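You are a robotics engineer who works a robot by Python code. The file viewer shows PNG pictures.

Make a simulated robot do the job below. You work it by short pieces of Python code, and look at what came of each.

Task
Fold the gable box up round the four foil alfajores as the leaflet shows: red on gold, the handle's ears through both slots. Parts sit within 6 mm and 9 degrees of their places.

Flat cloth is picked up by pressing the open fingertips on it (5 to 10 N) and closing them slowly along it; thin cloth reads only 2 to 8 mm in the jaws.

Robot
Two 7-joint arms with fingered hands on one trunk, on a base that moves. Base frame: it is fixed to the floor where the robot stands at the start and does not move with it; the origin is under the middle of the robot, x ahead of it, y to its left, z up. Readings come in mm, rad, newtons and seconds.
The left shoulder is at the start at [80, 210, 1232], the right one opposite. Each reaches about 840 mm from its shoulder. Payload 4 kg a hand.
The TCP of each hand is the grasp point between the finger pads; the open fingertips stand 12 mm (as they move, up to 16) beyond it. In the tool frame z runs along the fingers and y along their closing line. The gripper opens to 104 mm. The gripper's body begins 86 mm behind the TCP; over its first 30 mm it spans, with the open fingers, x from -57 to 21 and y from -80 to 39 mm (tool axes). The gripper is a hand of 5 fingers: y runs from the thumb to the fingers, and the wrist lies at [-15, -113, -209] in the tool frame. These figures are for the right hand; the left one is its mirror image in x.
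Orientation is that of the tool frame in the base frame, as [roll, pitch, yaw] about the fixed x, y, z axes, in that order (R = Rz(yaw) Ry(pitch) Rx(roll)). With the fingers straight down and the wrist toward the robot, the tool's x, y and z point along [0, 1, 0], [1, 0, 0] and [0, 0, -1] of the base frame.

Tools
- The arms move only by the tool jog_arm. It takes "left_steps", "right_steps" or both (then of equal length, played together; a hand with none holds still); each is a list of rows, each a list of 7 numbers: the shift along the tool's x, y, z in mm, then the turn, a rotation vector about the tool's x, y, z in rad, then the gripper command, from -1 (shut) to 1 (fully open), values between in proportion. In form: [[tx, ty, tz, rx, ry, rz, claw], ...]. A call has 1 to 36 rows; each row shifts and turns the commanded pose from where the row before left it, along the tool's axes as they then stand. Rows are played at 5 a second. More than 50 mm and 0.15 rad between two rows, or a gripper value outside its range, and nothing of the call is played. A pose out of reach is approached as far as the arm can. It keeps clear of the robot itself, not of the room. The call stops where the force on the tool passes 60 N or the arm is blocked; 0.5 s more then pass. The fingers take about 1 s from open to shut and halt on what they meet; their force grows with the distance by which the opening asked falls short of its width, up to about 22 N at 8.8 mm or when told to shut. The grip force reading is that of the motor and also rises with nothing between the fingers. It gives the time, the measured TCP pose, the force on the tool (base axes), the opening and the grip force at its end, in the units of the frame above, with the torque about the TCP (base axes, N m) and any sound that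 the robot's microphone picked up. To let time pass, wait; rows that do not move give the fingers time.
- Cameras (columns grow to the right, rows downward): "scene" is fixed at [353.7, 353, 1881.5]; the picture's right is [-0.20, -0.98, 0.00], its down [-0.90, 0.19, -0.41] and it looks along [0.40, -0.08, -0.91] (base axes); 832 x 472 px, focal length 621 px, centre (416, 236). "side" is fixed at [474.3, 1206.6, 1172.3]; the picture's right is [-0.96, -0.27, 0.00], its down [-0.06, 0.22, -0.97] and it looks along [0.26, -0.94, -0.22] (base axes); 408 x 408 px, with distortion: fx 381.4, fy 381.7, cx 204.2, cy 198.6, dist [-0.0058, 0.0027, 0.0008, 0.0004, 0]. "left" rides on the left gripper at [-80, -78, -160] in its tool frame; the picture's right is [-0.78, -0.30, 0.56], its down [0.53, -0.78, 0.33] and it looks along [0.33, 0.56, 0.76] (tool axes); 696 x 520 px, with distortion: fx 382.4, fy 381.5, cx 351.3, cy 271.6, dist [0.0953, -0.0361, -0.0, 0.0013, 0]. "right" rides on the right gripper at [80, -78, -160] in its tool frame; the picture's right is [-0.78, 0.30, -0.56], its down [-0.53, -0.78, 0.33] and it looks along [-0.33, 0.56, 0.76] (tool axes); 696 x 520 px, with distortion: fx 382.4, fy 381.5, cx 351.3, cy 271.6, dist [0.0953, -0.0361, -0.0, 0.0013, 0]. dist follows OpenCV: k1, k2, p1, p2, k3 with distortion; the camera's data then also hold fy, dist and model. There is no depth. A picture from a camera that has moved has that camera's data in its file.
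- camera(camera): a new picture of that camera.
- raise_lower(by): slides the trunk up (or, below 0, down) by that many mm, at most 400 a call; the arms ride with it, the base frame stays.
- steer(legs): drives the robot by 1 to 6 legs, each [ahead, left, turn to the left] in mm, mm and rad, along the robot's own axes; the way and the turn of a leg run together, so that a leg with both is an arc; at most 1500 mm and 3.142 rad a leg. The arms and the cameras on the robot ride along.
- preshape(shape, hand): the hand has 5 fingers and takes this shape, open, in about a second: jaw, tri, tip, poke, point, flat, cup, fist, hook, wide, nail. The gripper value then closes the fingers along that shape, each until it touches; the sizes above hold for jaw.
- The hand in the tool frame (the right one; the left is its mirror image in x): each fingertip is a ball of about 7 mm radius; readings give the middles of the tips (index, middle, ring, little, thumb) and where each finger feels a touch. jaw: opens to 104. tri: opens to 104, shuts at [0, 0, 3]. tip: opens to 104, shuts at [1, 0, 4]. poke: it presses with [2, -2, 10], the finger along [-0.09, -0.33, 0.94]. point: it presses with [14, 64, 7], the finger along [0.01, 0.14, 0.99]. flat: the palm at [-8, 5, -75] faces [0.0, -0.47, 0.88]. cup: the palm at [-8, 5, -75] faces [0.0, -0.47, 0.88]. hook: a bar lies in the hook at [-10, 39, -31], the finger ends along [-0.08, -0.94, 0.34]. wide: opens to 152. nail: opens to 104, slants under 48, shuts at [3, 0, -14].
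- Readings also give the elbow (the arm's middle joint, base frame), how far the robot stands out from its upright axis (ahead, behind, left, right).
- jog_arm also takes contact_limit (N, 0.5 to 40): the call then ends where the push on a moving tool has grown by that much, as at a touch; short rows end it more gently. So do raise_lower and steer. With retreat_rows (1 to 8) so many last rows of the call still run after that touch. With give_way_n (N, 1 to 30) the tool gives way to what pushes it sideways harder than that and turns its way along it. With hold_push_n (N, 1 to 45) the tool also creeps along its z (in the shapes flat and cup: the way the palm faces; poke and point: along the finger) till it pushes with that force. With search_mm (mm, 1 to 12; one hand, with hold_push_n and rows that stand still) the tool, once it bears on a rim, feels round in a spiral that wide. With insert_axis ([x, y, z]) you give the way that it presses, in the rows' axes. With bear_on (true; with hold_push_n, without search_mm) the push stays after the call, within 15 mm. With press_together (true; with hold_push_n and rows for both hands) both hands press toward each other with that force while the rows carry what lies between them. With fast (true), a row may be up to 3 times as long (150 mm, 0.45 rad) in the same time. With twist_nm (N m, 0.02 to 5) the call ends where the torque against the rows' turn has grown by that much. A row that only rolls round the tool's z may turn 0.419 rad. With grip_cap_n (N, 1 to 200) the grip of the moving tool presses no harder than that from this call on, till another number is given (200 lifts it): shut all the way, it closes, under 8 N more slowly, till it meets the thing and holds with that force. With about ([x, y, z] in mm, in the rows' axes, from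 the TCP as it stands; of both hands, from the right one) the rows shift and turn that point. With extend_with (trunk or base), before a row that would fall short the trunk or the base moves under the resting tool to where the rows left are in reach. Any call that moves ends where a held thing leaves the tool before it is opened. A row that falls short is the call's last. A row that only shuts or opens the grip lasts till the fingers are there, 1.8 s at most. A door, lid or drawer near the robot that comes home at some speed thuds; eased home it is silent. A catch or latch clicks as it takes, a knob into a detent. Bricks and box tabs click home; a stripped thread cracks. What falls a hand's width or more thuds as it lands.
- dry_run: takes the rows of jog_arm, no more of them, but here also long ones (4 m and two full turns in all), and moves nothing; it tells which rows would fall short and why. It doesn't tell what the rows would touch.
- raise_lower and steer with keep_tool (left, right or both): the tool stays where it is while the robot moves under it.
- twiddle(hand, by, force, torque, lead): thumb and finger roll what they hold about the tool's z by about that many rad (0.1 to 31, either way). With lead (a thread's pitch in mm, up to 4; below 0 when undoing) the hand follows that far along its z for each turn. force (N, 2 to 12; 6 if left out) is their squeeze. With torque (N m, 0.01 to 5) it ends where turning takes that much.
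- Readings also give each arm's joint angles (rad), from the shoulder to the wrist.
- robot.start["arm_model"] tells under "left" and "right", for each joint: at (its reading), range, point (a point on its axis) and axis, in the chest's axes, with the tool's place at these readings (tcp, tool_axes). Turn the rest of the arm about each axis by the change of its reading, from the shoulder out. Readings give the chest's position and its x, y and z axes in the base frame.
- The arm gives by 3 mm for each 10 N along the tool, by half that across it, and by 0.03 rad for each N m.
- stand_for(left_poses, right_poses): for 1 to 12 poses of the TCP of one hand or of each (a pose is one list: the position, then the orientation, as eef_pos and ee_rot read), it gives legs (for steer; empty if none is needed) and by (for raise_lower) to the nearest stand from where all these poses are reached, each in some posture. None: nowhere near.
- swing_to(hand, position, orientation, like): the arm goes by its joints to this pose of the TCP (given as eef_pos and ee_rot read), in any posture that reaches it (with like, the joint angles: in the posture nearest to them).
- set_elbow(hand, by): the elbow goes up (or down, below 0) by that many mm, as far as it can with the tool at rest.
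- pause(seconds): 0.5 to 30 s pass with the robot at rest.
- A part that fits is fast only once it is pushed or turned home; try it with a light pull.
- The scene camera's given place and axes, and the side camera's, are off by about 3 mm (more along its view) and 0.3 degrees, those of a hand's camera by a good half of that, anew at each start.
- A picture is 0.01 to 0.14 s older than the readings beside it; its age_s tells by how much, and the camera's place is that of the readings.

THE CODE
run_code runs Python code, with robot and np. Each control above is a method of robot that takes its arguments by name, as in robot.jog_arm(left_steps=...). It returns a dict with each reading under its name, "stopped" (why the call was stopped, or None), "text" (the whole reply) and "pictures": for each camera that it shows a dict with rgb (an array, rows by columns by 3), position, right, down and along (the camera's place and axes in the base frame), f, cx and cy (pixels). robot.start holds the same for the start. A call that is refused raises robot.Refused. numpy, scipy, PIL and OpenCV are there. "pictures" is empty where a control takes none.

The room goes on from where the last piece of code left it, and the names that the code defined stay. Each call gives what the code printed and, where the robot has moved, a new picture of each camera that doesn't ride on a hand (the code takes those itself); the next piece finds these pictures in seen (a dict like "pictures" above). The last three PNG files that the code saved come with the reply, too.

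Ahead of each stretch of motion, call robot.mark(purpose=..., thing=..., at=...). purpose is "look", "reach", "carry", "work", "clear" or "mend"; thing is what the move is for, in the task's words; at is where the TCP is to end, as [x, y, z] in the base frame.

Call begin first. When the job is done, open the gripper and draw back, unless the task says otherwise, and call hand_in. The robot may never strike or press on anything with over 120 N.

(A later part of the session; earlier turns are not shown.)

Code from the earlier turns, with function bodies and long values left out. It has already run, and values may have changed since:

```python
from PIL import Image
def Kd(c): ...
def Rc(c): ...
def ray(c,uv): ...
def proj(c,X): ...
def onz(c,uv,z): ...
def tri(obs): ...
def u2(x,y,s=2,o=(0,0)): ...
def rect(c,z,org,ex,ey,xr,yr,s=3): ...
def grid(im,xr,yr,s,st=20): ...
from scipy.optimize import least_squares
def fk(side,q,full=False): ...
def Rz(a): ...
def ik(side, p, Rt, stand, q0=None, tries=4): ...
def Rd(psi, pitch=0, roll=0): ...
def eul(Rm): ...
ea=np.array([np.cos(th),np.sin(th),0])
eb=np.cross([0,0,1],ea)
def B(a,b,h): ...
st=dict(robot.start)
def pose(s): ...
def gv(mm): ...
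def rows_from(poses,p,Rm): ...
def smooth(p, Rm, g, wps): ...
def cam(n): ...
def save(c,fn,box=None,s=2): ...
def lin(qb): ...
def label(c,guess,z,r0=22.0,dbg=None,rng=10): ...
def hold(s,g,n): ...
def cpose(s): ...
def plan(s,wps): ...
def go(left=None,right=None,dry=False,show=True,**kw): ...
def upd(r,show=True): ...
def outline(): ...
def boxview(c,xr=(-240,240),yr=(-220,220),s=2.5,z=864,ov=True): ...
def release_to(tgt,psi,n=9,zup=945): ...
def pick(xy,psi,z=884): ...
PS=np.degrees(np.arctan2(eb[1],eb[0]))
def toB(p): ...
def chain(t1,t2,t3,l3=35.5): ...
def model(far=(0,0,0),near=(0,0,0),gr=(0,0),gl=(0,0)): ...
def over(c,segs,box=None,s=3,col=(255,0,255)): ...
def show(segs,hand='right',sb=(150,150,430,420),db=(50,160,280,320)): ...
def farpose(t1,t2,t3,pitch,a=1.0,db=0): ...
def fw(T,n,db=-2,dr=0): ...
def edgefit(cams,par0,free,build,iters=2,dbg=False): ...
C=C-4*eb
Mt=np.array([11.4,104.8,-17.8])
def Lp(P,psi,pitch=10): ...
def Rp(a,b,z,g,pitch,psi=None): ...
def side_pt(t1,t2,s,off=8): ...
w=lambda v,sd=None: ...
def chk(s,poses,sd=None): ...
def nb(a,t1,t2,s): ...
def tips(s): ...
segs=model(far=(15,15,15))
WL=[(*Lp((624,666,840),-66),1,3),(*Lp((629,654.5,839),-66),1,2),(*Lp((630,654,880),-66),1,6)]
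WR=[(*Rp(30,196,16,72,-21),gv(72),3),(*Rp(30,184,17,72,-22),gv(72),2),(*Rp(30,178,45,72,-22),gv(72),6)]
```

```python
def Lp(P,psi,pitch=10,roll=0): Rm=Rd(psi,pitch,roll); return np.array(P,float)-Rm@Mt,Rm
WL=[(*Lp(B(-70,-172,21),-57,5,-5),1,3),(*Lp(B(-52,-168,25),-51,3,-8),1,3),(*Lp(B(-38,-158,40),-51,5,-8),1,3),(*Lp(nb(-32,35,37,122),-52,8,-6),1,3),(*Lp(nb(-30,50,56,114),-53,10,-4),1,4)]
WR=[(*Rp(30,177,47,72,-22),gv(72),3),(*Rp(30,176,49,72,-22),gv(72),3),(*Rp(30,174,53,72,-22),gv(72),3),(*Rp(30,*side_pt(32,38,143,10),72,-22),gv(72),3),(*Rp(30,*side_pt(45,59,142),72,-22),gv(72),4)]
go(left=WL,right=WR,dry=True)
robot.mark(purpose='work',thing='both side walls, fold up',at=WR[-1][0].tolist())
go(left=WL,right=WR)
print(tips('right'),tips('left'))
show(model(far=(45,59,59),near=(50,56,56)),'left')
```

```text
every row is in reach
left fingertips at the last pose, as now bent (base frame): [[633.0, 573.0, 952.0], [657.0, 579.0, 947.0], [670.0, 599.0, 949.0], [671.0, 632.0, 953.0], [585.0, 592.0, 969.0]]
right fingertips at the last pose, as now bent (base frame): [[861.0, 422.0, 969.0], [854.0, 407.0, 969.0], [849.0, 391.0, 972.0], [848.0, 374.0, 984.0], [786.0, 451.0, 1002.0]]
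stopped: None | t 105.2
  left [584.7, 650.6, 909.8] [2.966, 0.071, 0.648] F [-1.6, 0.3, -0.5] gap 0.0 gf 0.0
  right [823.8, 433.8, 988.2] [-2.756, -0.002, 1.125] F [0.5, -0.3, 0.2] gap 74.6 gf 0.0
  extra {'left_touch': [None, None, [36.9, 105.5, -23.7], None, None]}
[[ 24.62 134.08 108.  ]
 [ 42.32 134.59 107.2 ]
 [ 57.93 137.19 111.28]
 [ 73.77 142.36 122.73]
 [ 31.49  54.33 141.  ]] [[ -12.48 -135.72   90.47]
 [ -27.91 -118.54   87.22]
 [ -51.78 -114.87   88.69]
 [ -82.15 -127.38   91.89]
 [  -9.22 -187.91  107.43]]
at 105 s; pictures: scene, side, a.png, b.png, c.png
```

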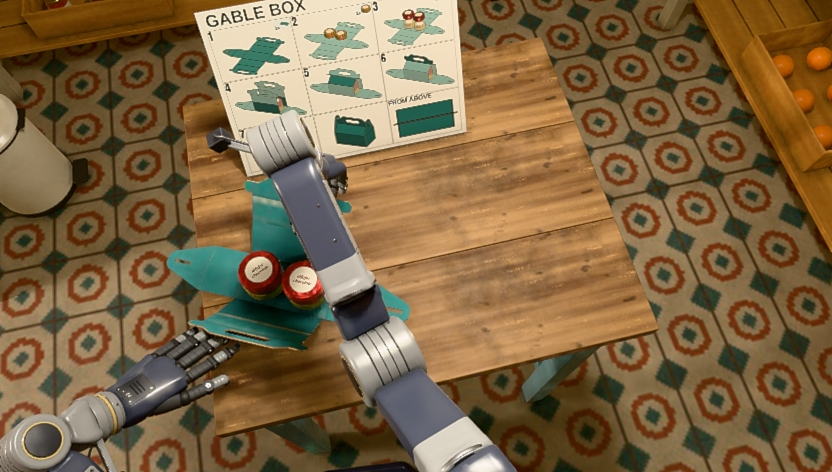

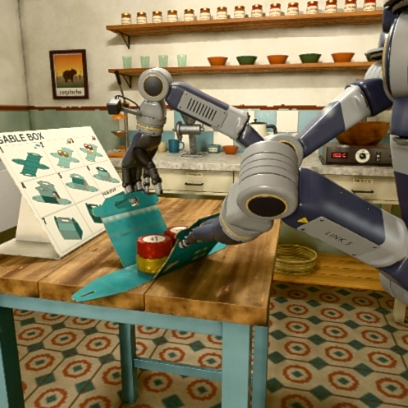

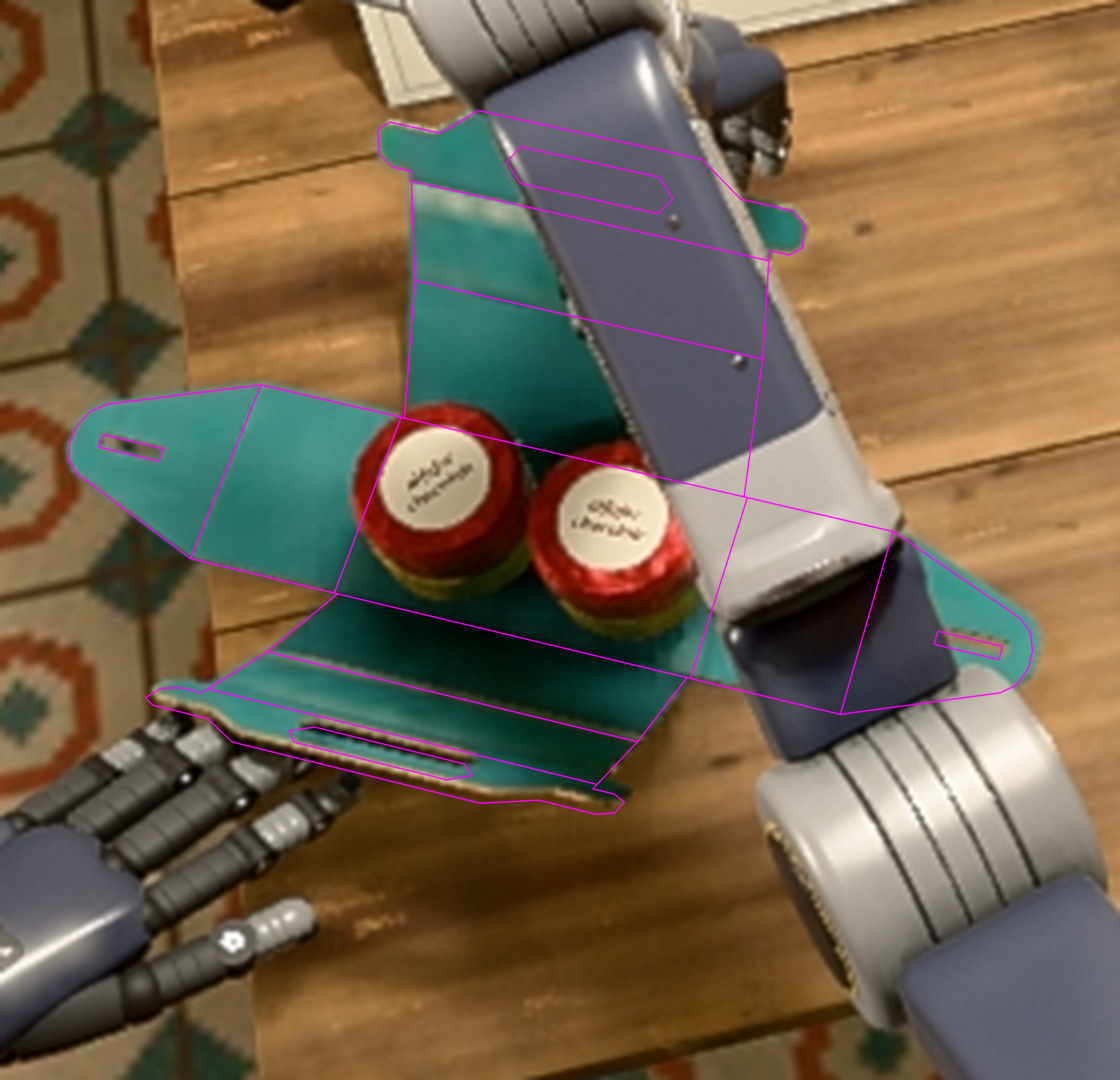

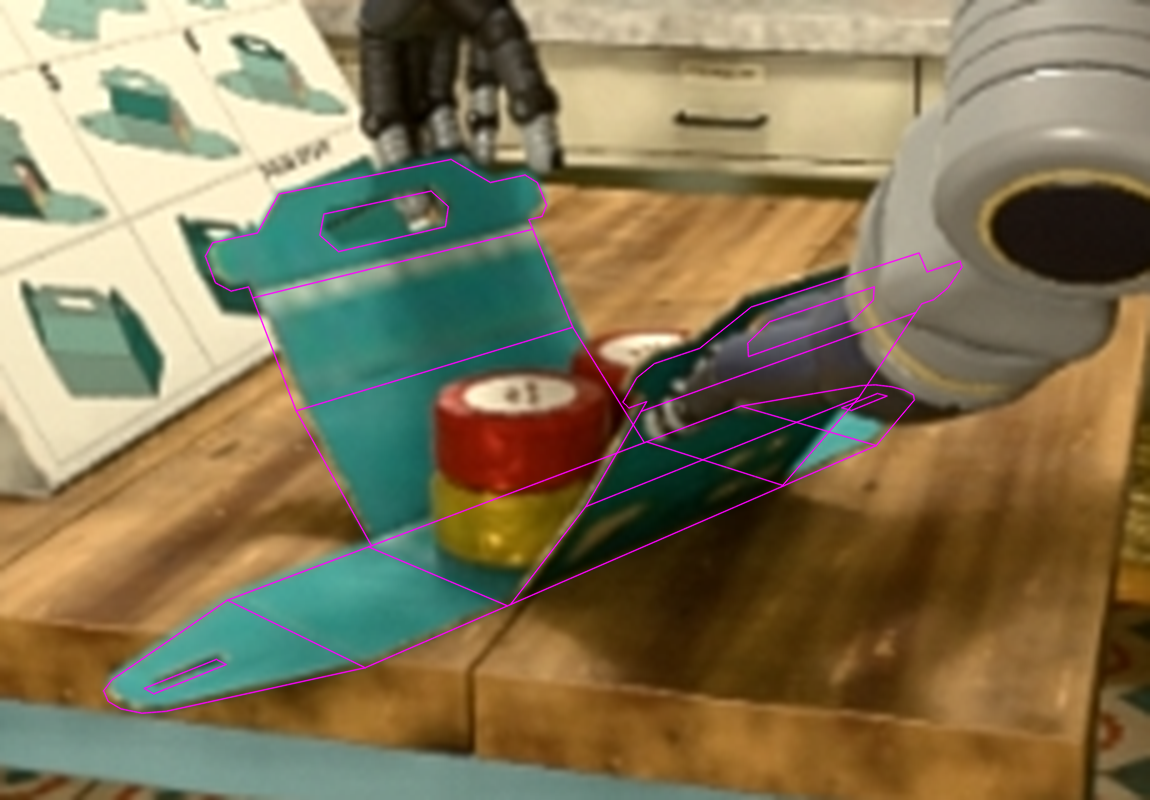

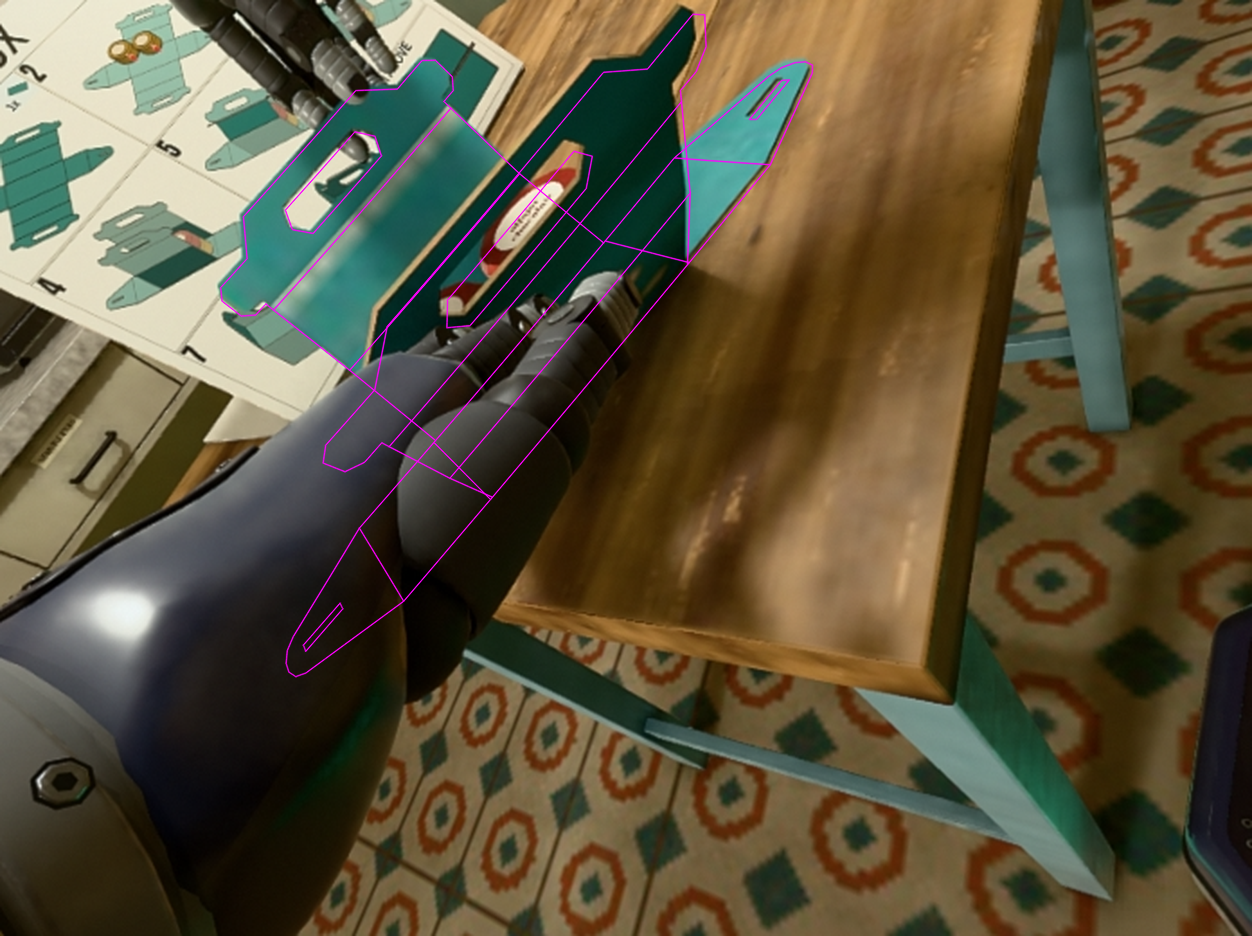

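```python
WL=[(*Lp(nb(-24,62,72,108)-2*eb,-51,10,-2),1,4),(*Lp(nb(-20,73,87,103)-1*eb,-49,10,0),1,4),(*Lp(nb(-18,84,102,98),-48,10,0),1,4)]
WR=[(*Rp(30,*side_pt(56,76,142),86,-23),gv(86),4),(*Rp(30,*side_pt(65,90,141),98,-24),gv(98),4),(*Rp(30,*side_pt(72,101,140),104,-24),1,4)]
go(left=WL,right=WR,dry=True)
robot.mark(purpose='work',thing='both side walls, fold up',at=WR[-1][0].tolist())
go(left=WL,right=WR)
print(tips('right'),tips('left'))
show(model(far=(72,101,101),near=(84,102,102)),'left',db=(60,140,260,310))
```

```text
every row is in reach
left fingertips at the last pose, as now bent (base frame): [[690.0, 531.0, 963.0], [713.0, 539.0, 961.0], [724.0, 560.0, 964.0], [722.0, 593.0, 969.0], [639.0, 545.0, 979.0]]
right fingertips at the last pose, as now bent (base frame): [[777.0, 462.0, 1005.0], [770.0, 447.0, 1005.0], [765.0, 432.0, 1008.0], [764.0, 414.0, 1020.0], [703.0, 491.0, 1041.0]]
stopped: None | t 108.3
  left [636.2, 606.5, 921.6] [2.96, 0.0, 0.732] F [0.0, 1.2, 0.3] gap 0.0 gf 0.0
  right [741.0, 473.1, 1026.7] [-2.724, 0.003, 1.122] F [0.5, 0.0, 0.1] gap 99.7 gf 0.1
  extra {'left_touch': [None, None, [37.3, 106.3, -24.6], None, None], 'right_touch': [None, [-10.2, 53.3, 7.2], None, None, None]}
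[[ 25.65  57.63 139.77]
 [ 41.96  57.6  138.48]
 [ 59.75  59.2  142.37]
 [ 73.2   59.18 159.78]
 [ 30.21 -51.15 189.34]] [[   1.18  -67.7   102.1 ]
 [ -15.8   -51.79  100.44]
 [ -39.9   -50.06  102.99]
 [ -69.32  -64.74  107.27]
 [   9.82 -119.96  116.83]]
at 108 s; pictures: scene, side, a.png, b.png, c.png
```

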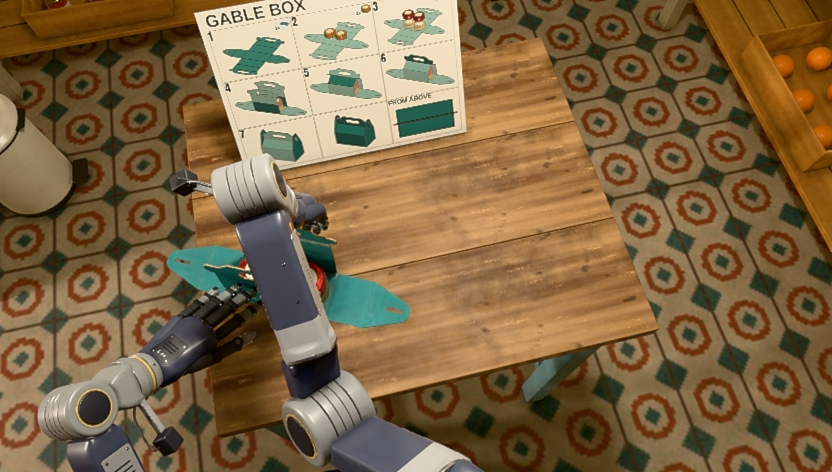

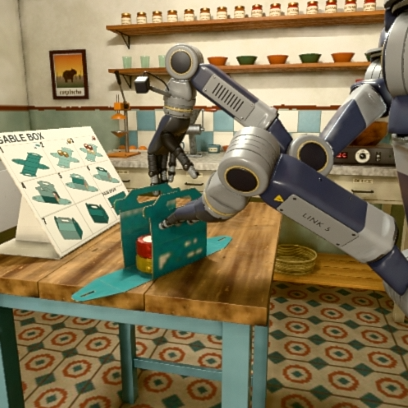

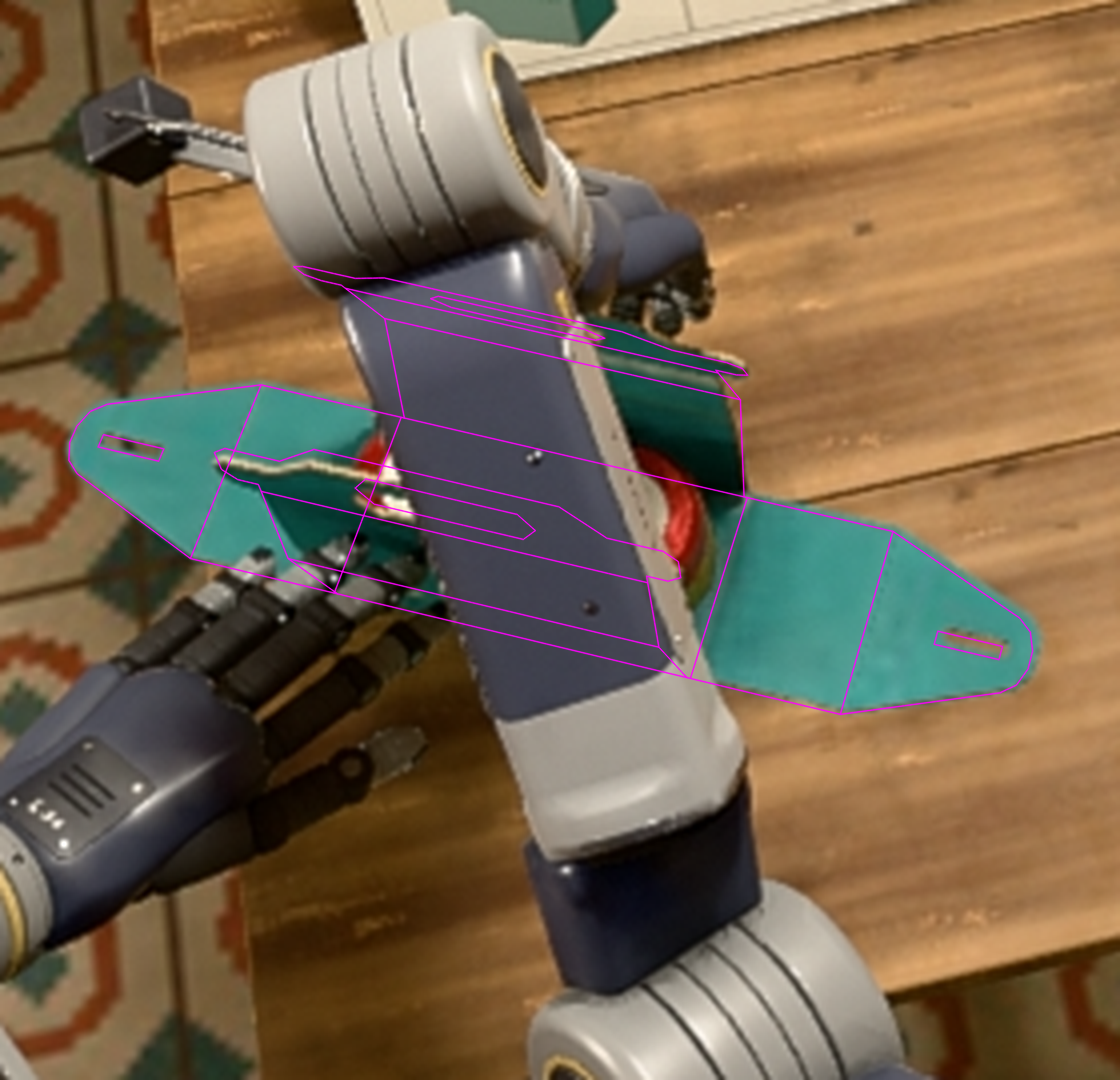

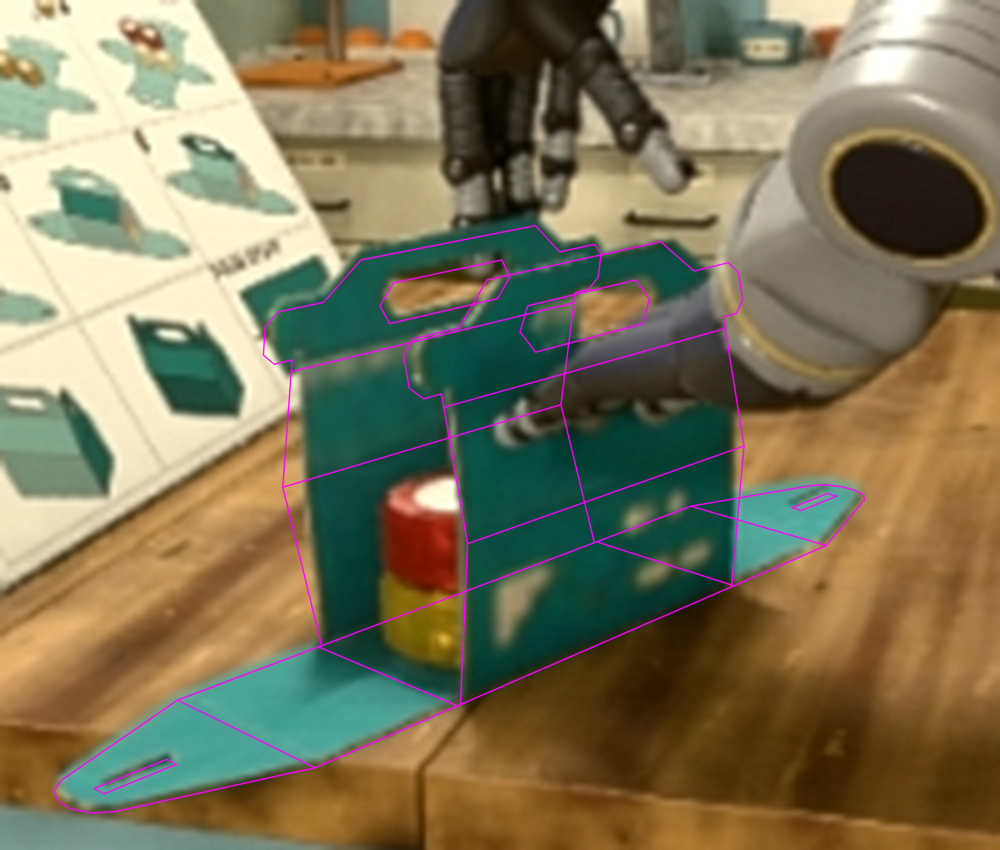

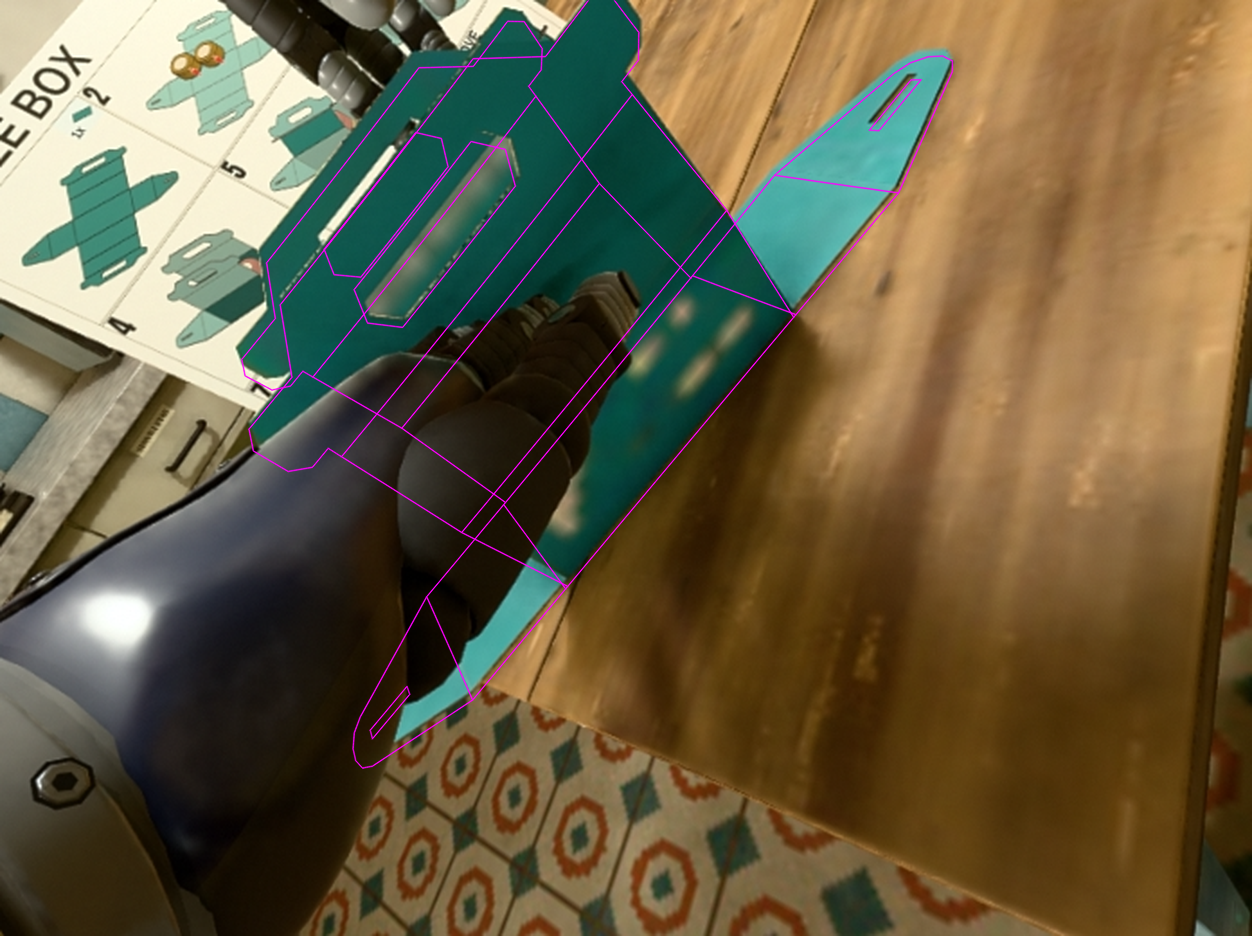

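```python
WR=[(*Rp(30,57,128,100,-11),gv(100),4),(*Rp(30,52,112,92,0),gv(92),4),(*Rp(30,44,112,74,0),gv(74),4)]
go(right=WR,dry=True)
robot.mark(purpose='work',thing='both side walls and roofs, hold in one hand',at=WR[-1][0].tolist())
go(right=WR,contact_limit=8)
print(tips('right'),tips('left'))
show(model(far=(88,98,98),near=(88,98,98)),'right',db=(60,140,260,310))
```

```text
every row is in reach
right fingertips at the last pose, as now bent (base frame): [[793.0, 455.0, 974.0], [787.0, 439.0, 973.0], [779.0, 424.0, 977.0], [768.0, 414.0, 994.0], [683.0, 501.0, 976.0]]
stopped: None | t 112.8
  left [636.1, 606.7, 921.7] [2.962, 0.0, 0.732] F [0.8, 0.5, 0.0] gap 0.0 gf 0.0
  right [737.7, 474.8, 977.1] [-3.136, -0.002, 1.124] F [0.0, -0.1, -0.6] gap 66.6 gf 12.5
  extra {'right_touch': [[5.9, 34.6, 6.1], None, None, None, [1.4, -23.2, 5.0]]}
[[ 24.49  42.31 111.58]
 [ 42.01  46.25 111.82]
 [ 58.81  45.31 116.09]
 [ 73.14  45.84 129.66]
 [ 29.85 -29.8  114.17]] [[   1.08  -67.8   102.02]
 [ -15.91  -51.9   100.34]
 [ -40.06  -51.33  102.81]
 [ -69.21  -64.31  110.29]
 [   9.72 -120.03  116.84]]
at 113 s; pictures: scene, side, a.png, b.png, c.png
```

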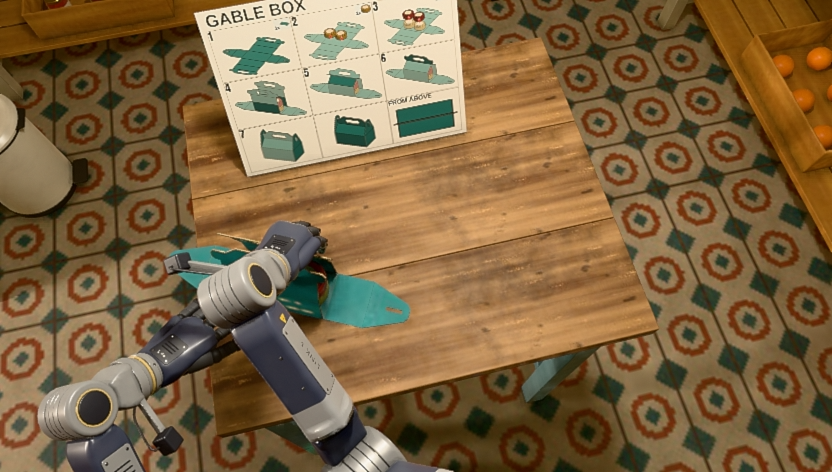

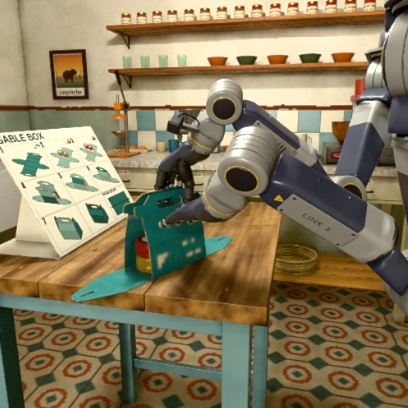

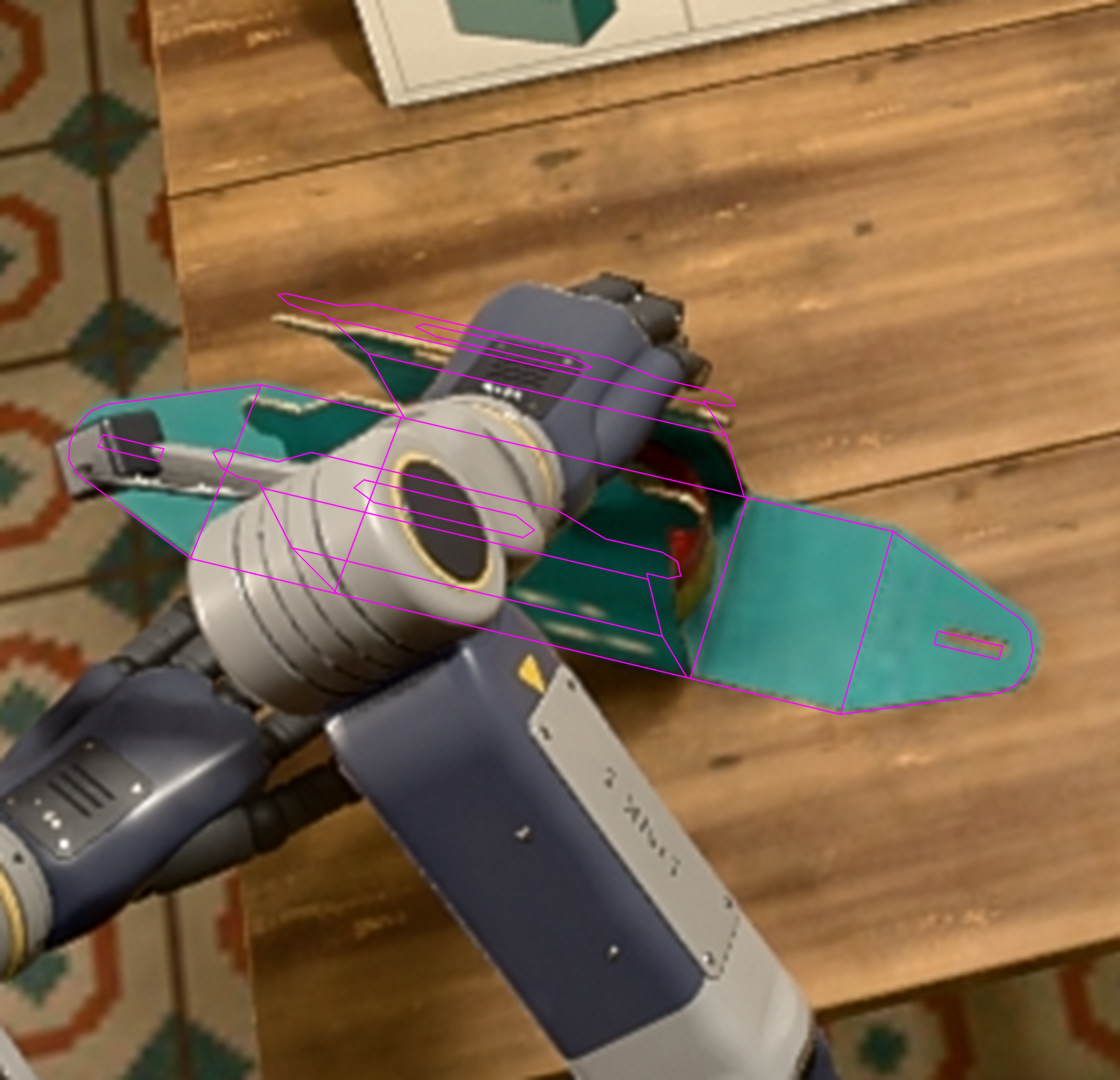

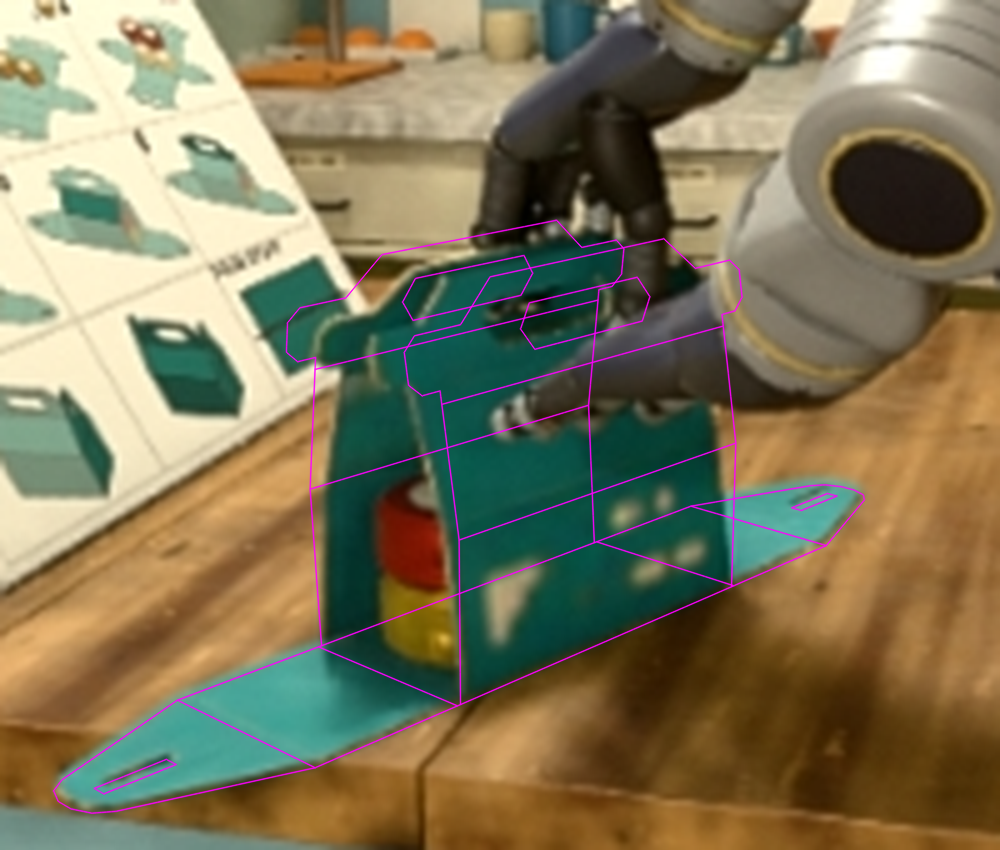

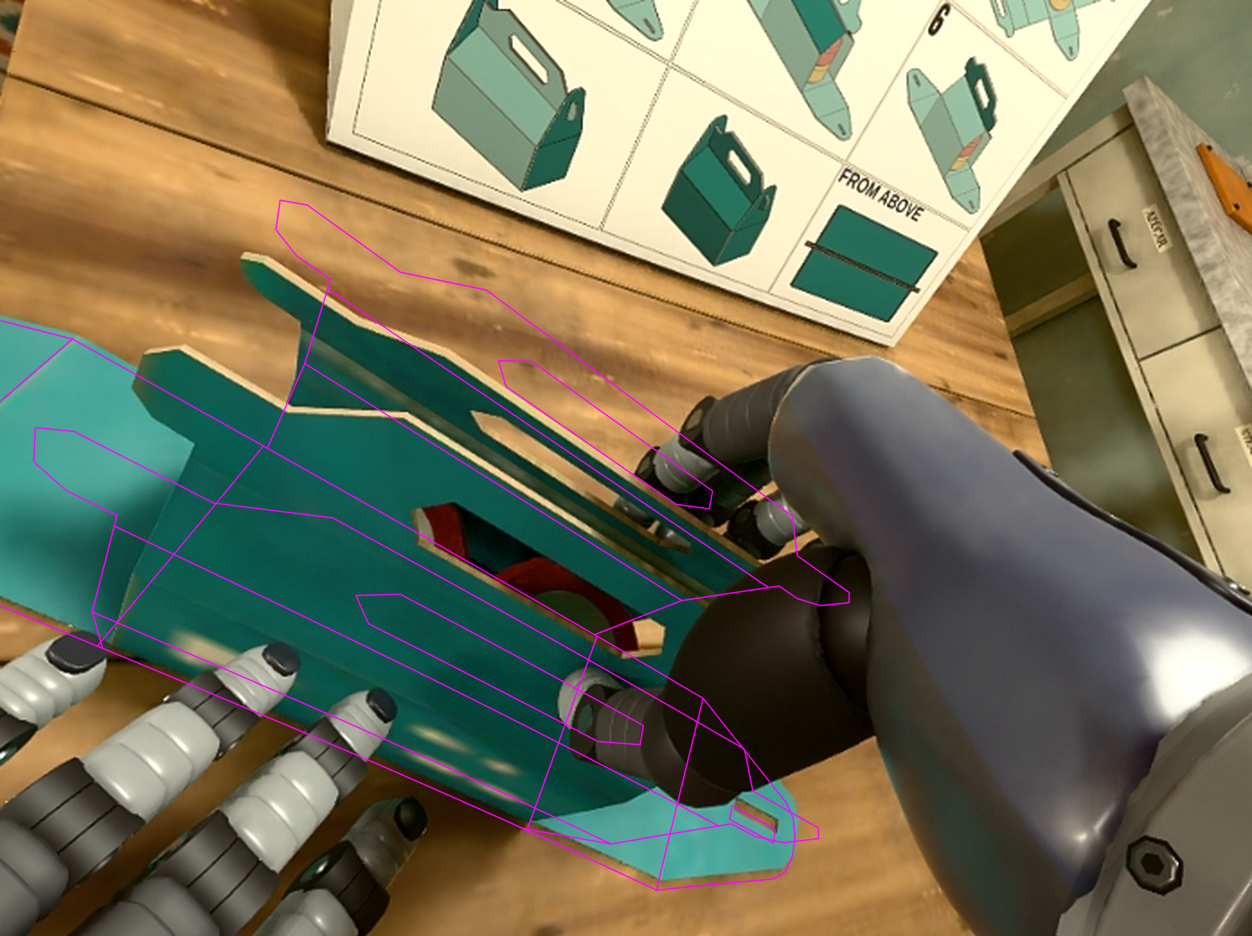

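```python
CAMS={n:cam(n) for n in('scene','side','left','right')}
def PP(sb,T,a,s,off=0):
    t=np.radians(T); l=np.clip([s,s-66,s-117],0,[66,51,99]); return B(a,sb*(42+l@np.cos(t)),1+l@np.sin(t))
obs=[(1,-87,144,'right',u2(260,253,1.8)),(1,-78.5,122,'right',u2(301,322,1.8)),(1,-65,144,'right',u2(358,320,1.8)),(1,-48,159,'right',u2(447,354,1.8)),
(-1,-87,144,'right',u2(186,348,1.8)),(-1,-92.5,139,'right',u2(146,352,1.8)),(-1,-92.5,127,'right',u2(133,388,1.8)),(-1,-87,122,'right',u2(147,420,1.8)),(-1,-78.5,122,'right',u2(193,444,1.8)),(-1,-65,144,'right',u2(291,409,1.8)),(-1,-48,159,'right',u2(408,414,1.8)),(-1,-78.5,66,'right',u2(133,578,1.8)),
(1,-92.5,139,'scene',u2(273,318,4,(150,150))),(-1,-92.5,139,'scene',u2(246,399,4,(150,150))),(1,-78.5,66,'side',u2(320,488,5,(60,140))),(-1,-78.5,66,'side',u2(441,537,5,(60,140)))]
def f(v): return np.concatenate([(proj(CAMS[c],PP(sb,v[:3] if sb>0 else v[3:6],a,s))[0]-uv)*np.linalg.norm(CAMS[c]['position']-C)/CAMS[c]['f']*(1 if c=='right' else .5) for sb,a,s,c,uv in obs]+[[.1*(v[1]-v[2]),.1*(v[4]-v[5])]])
r=least_squares(f,[88,98,98,92,105,105]); print(r.x,r.fun)
segs=model(far=r.x[:3],near=r.x[3:])
Image.fromarray(over(CAMS['side'],segs,(100,170,240,300),8)).save('a.png'); Image.fromarray(over(CAMS['right'],segs,(0,100,520,520),2.4)).save('b.png'); Image.fromarray(over(CAMS['left'],segs,(100,0,600,450),2.2)).save('c.png')
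```

```text
[ 92.17 107.04 105.44  96.99 108.96 110.06] [ 0.41  1.02 -1.17 -2.07  1.47  1.2  -0.79 -1.52 -3.43 -3.07 -2.76 -4.7  -4.01 -2.09 -0.17 -1.97 -1.24 -2.18  0.97  0.01 -1.39 -1.59 -4.04 -1.24
 -1.84  2.98 -1.57 -0.12 -0.62  0.7  -0.2  -0.57  0.16 -0.11]
at 113 s; pictures: a.png, b.png, c.png
```

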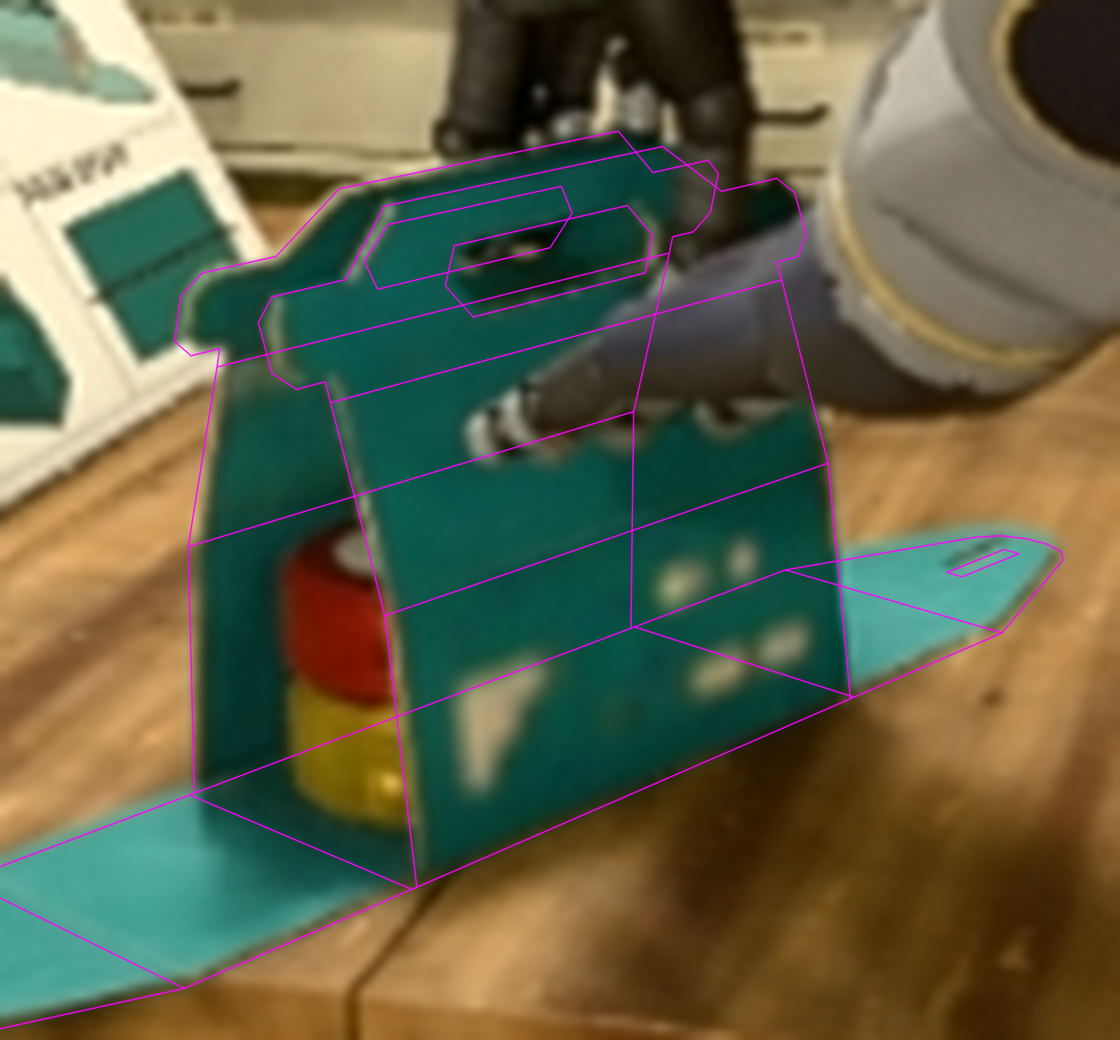

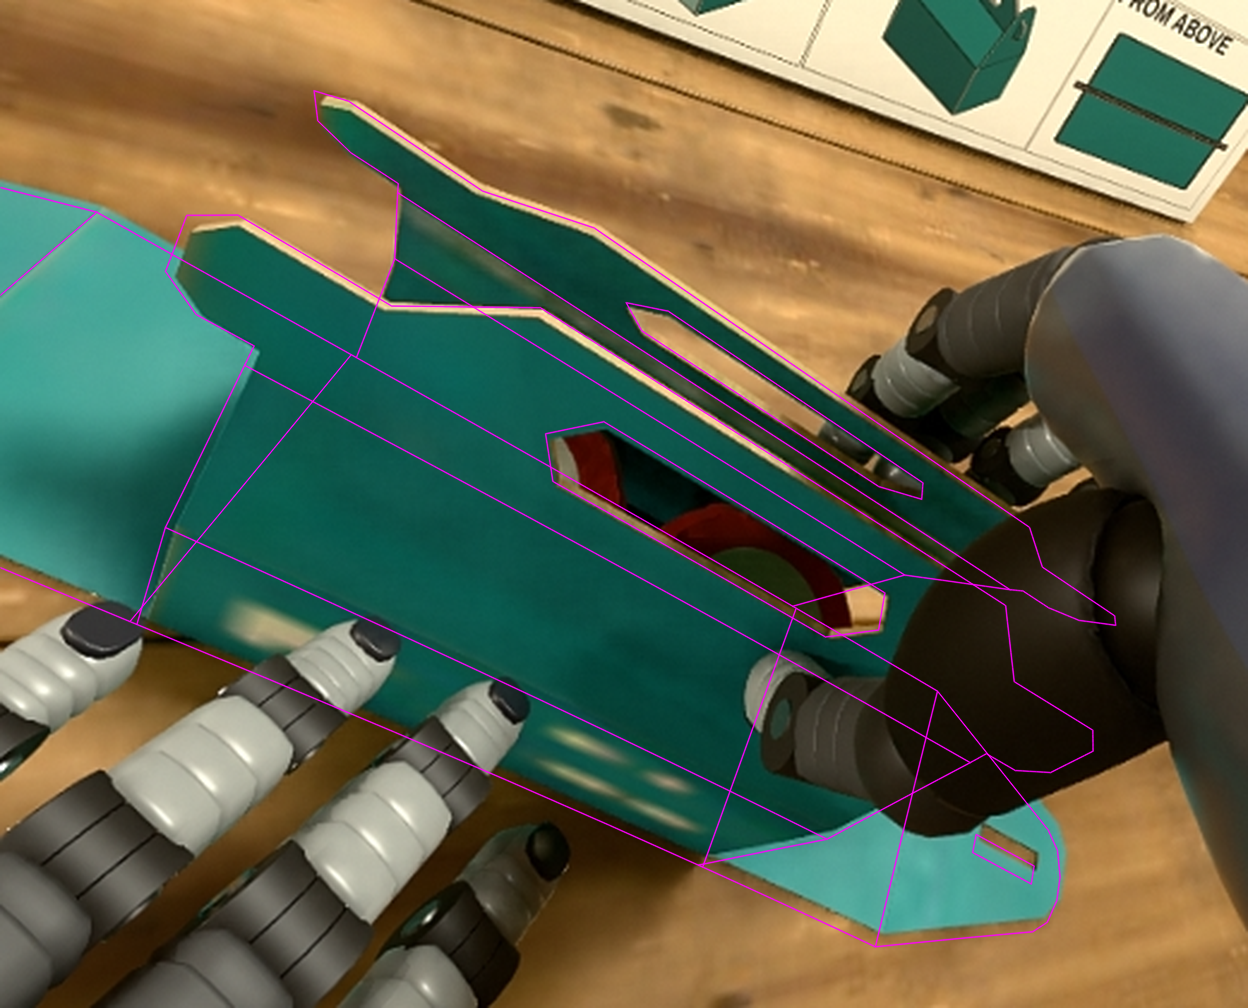

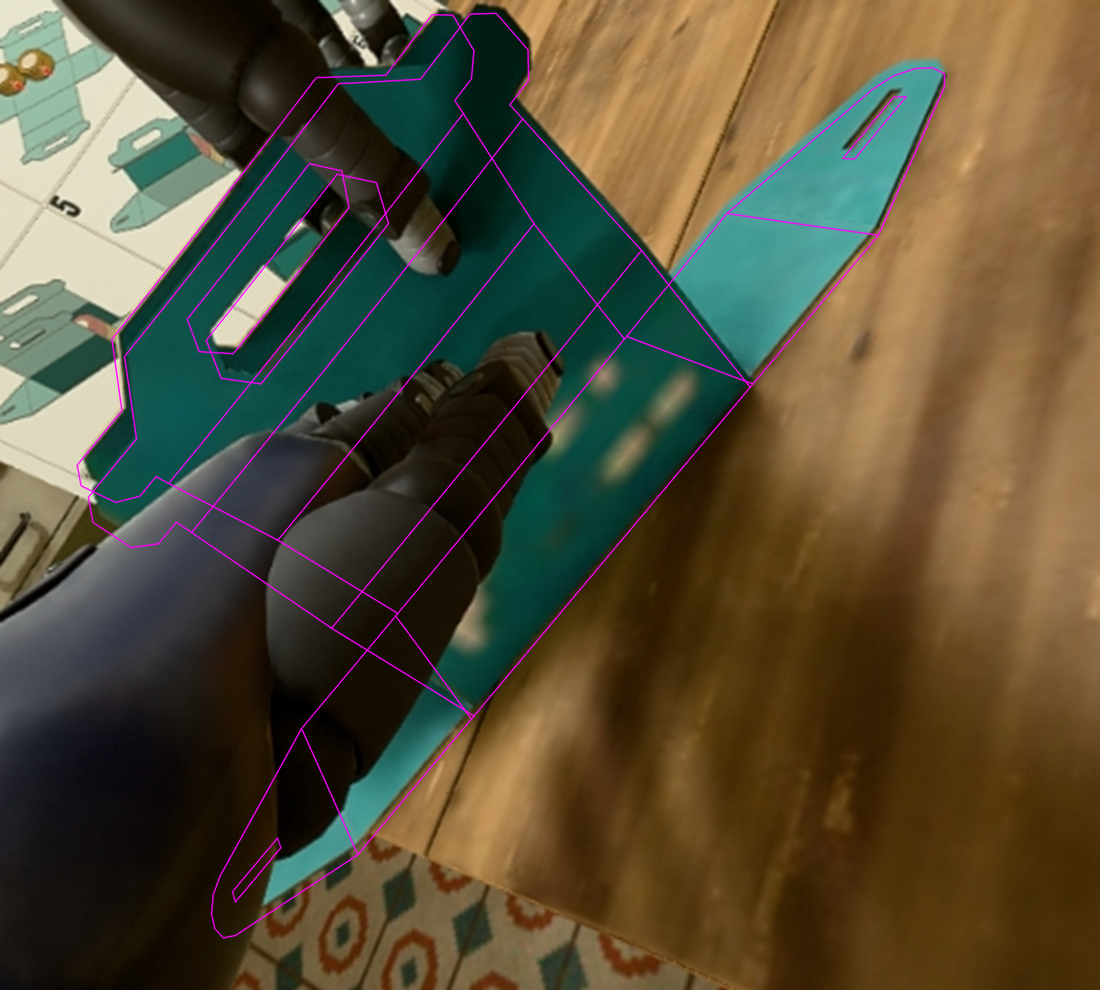

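```python
C=C+1.5*ea+1.3*eb
def Rt(b,z,a=28.5): return B(a,b,z),Rd(PS)
print(toB(cpose('right')[0]),toB(pose('right')[0]))
robot.mark(purpose='work',thing='roofs, fold in',at=Rt(-4,113)[0].tolist())
go(right=[(*Rt(-4,113.5),gv(58),5)],grip_cap_n=8)
print(tips('right'))
show(model(far=(93,113,113),near=(93,113,113)),'right',db=(90,160,250,310))
```

```text
[ 28.5  -1.3 116. ] [ 29.16  -0.79 116.6 ]
stopped: None | t 116.4
  left [636.1, 606.7, 921.7] [2.962, 0.0, 0.732] F [-0.2, -0.5, 0.2] gap 0.0 gf 0.0
  right [734.6, 476.8, 974.9] [-3.136, -0.002, 1.124] F [0.3, 0.2, -0.1] gap 50.0 gf 1.6
  extra {'right_touch': [[5.8, 26.7, 5.1], None, None, None, [-0.7, -24.7, 5.5]]}
[[ 22.89  28.05 110.43]
 [ 39.69  29.   110.69]
 [ 56.19  28.35 113.36]
 [ 71.02  27.57 125.34]
 [ 29.07 -35.16 112.27]]
at 116 s; pictures: scene, side, a.png, b.png, c.png
```

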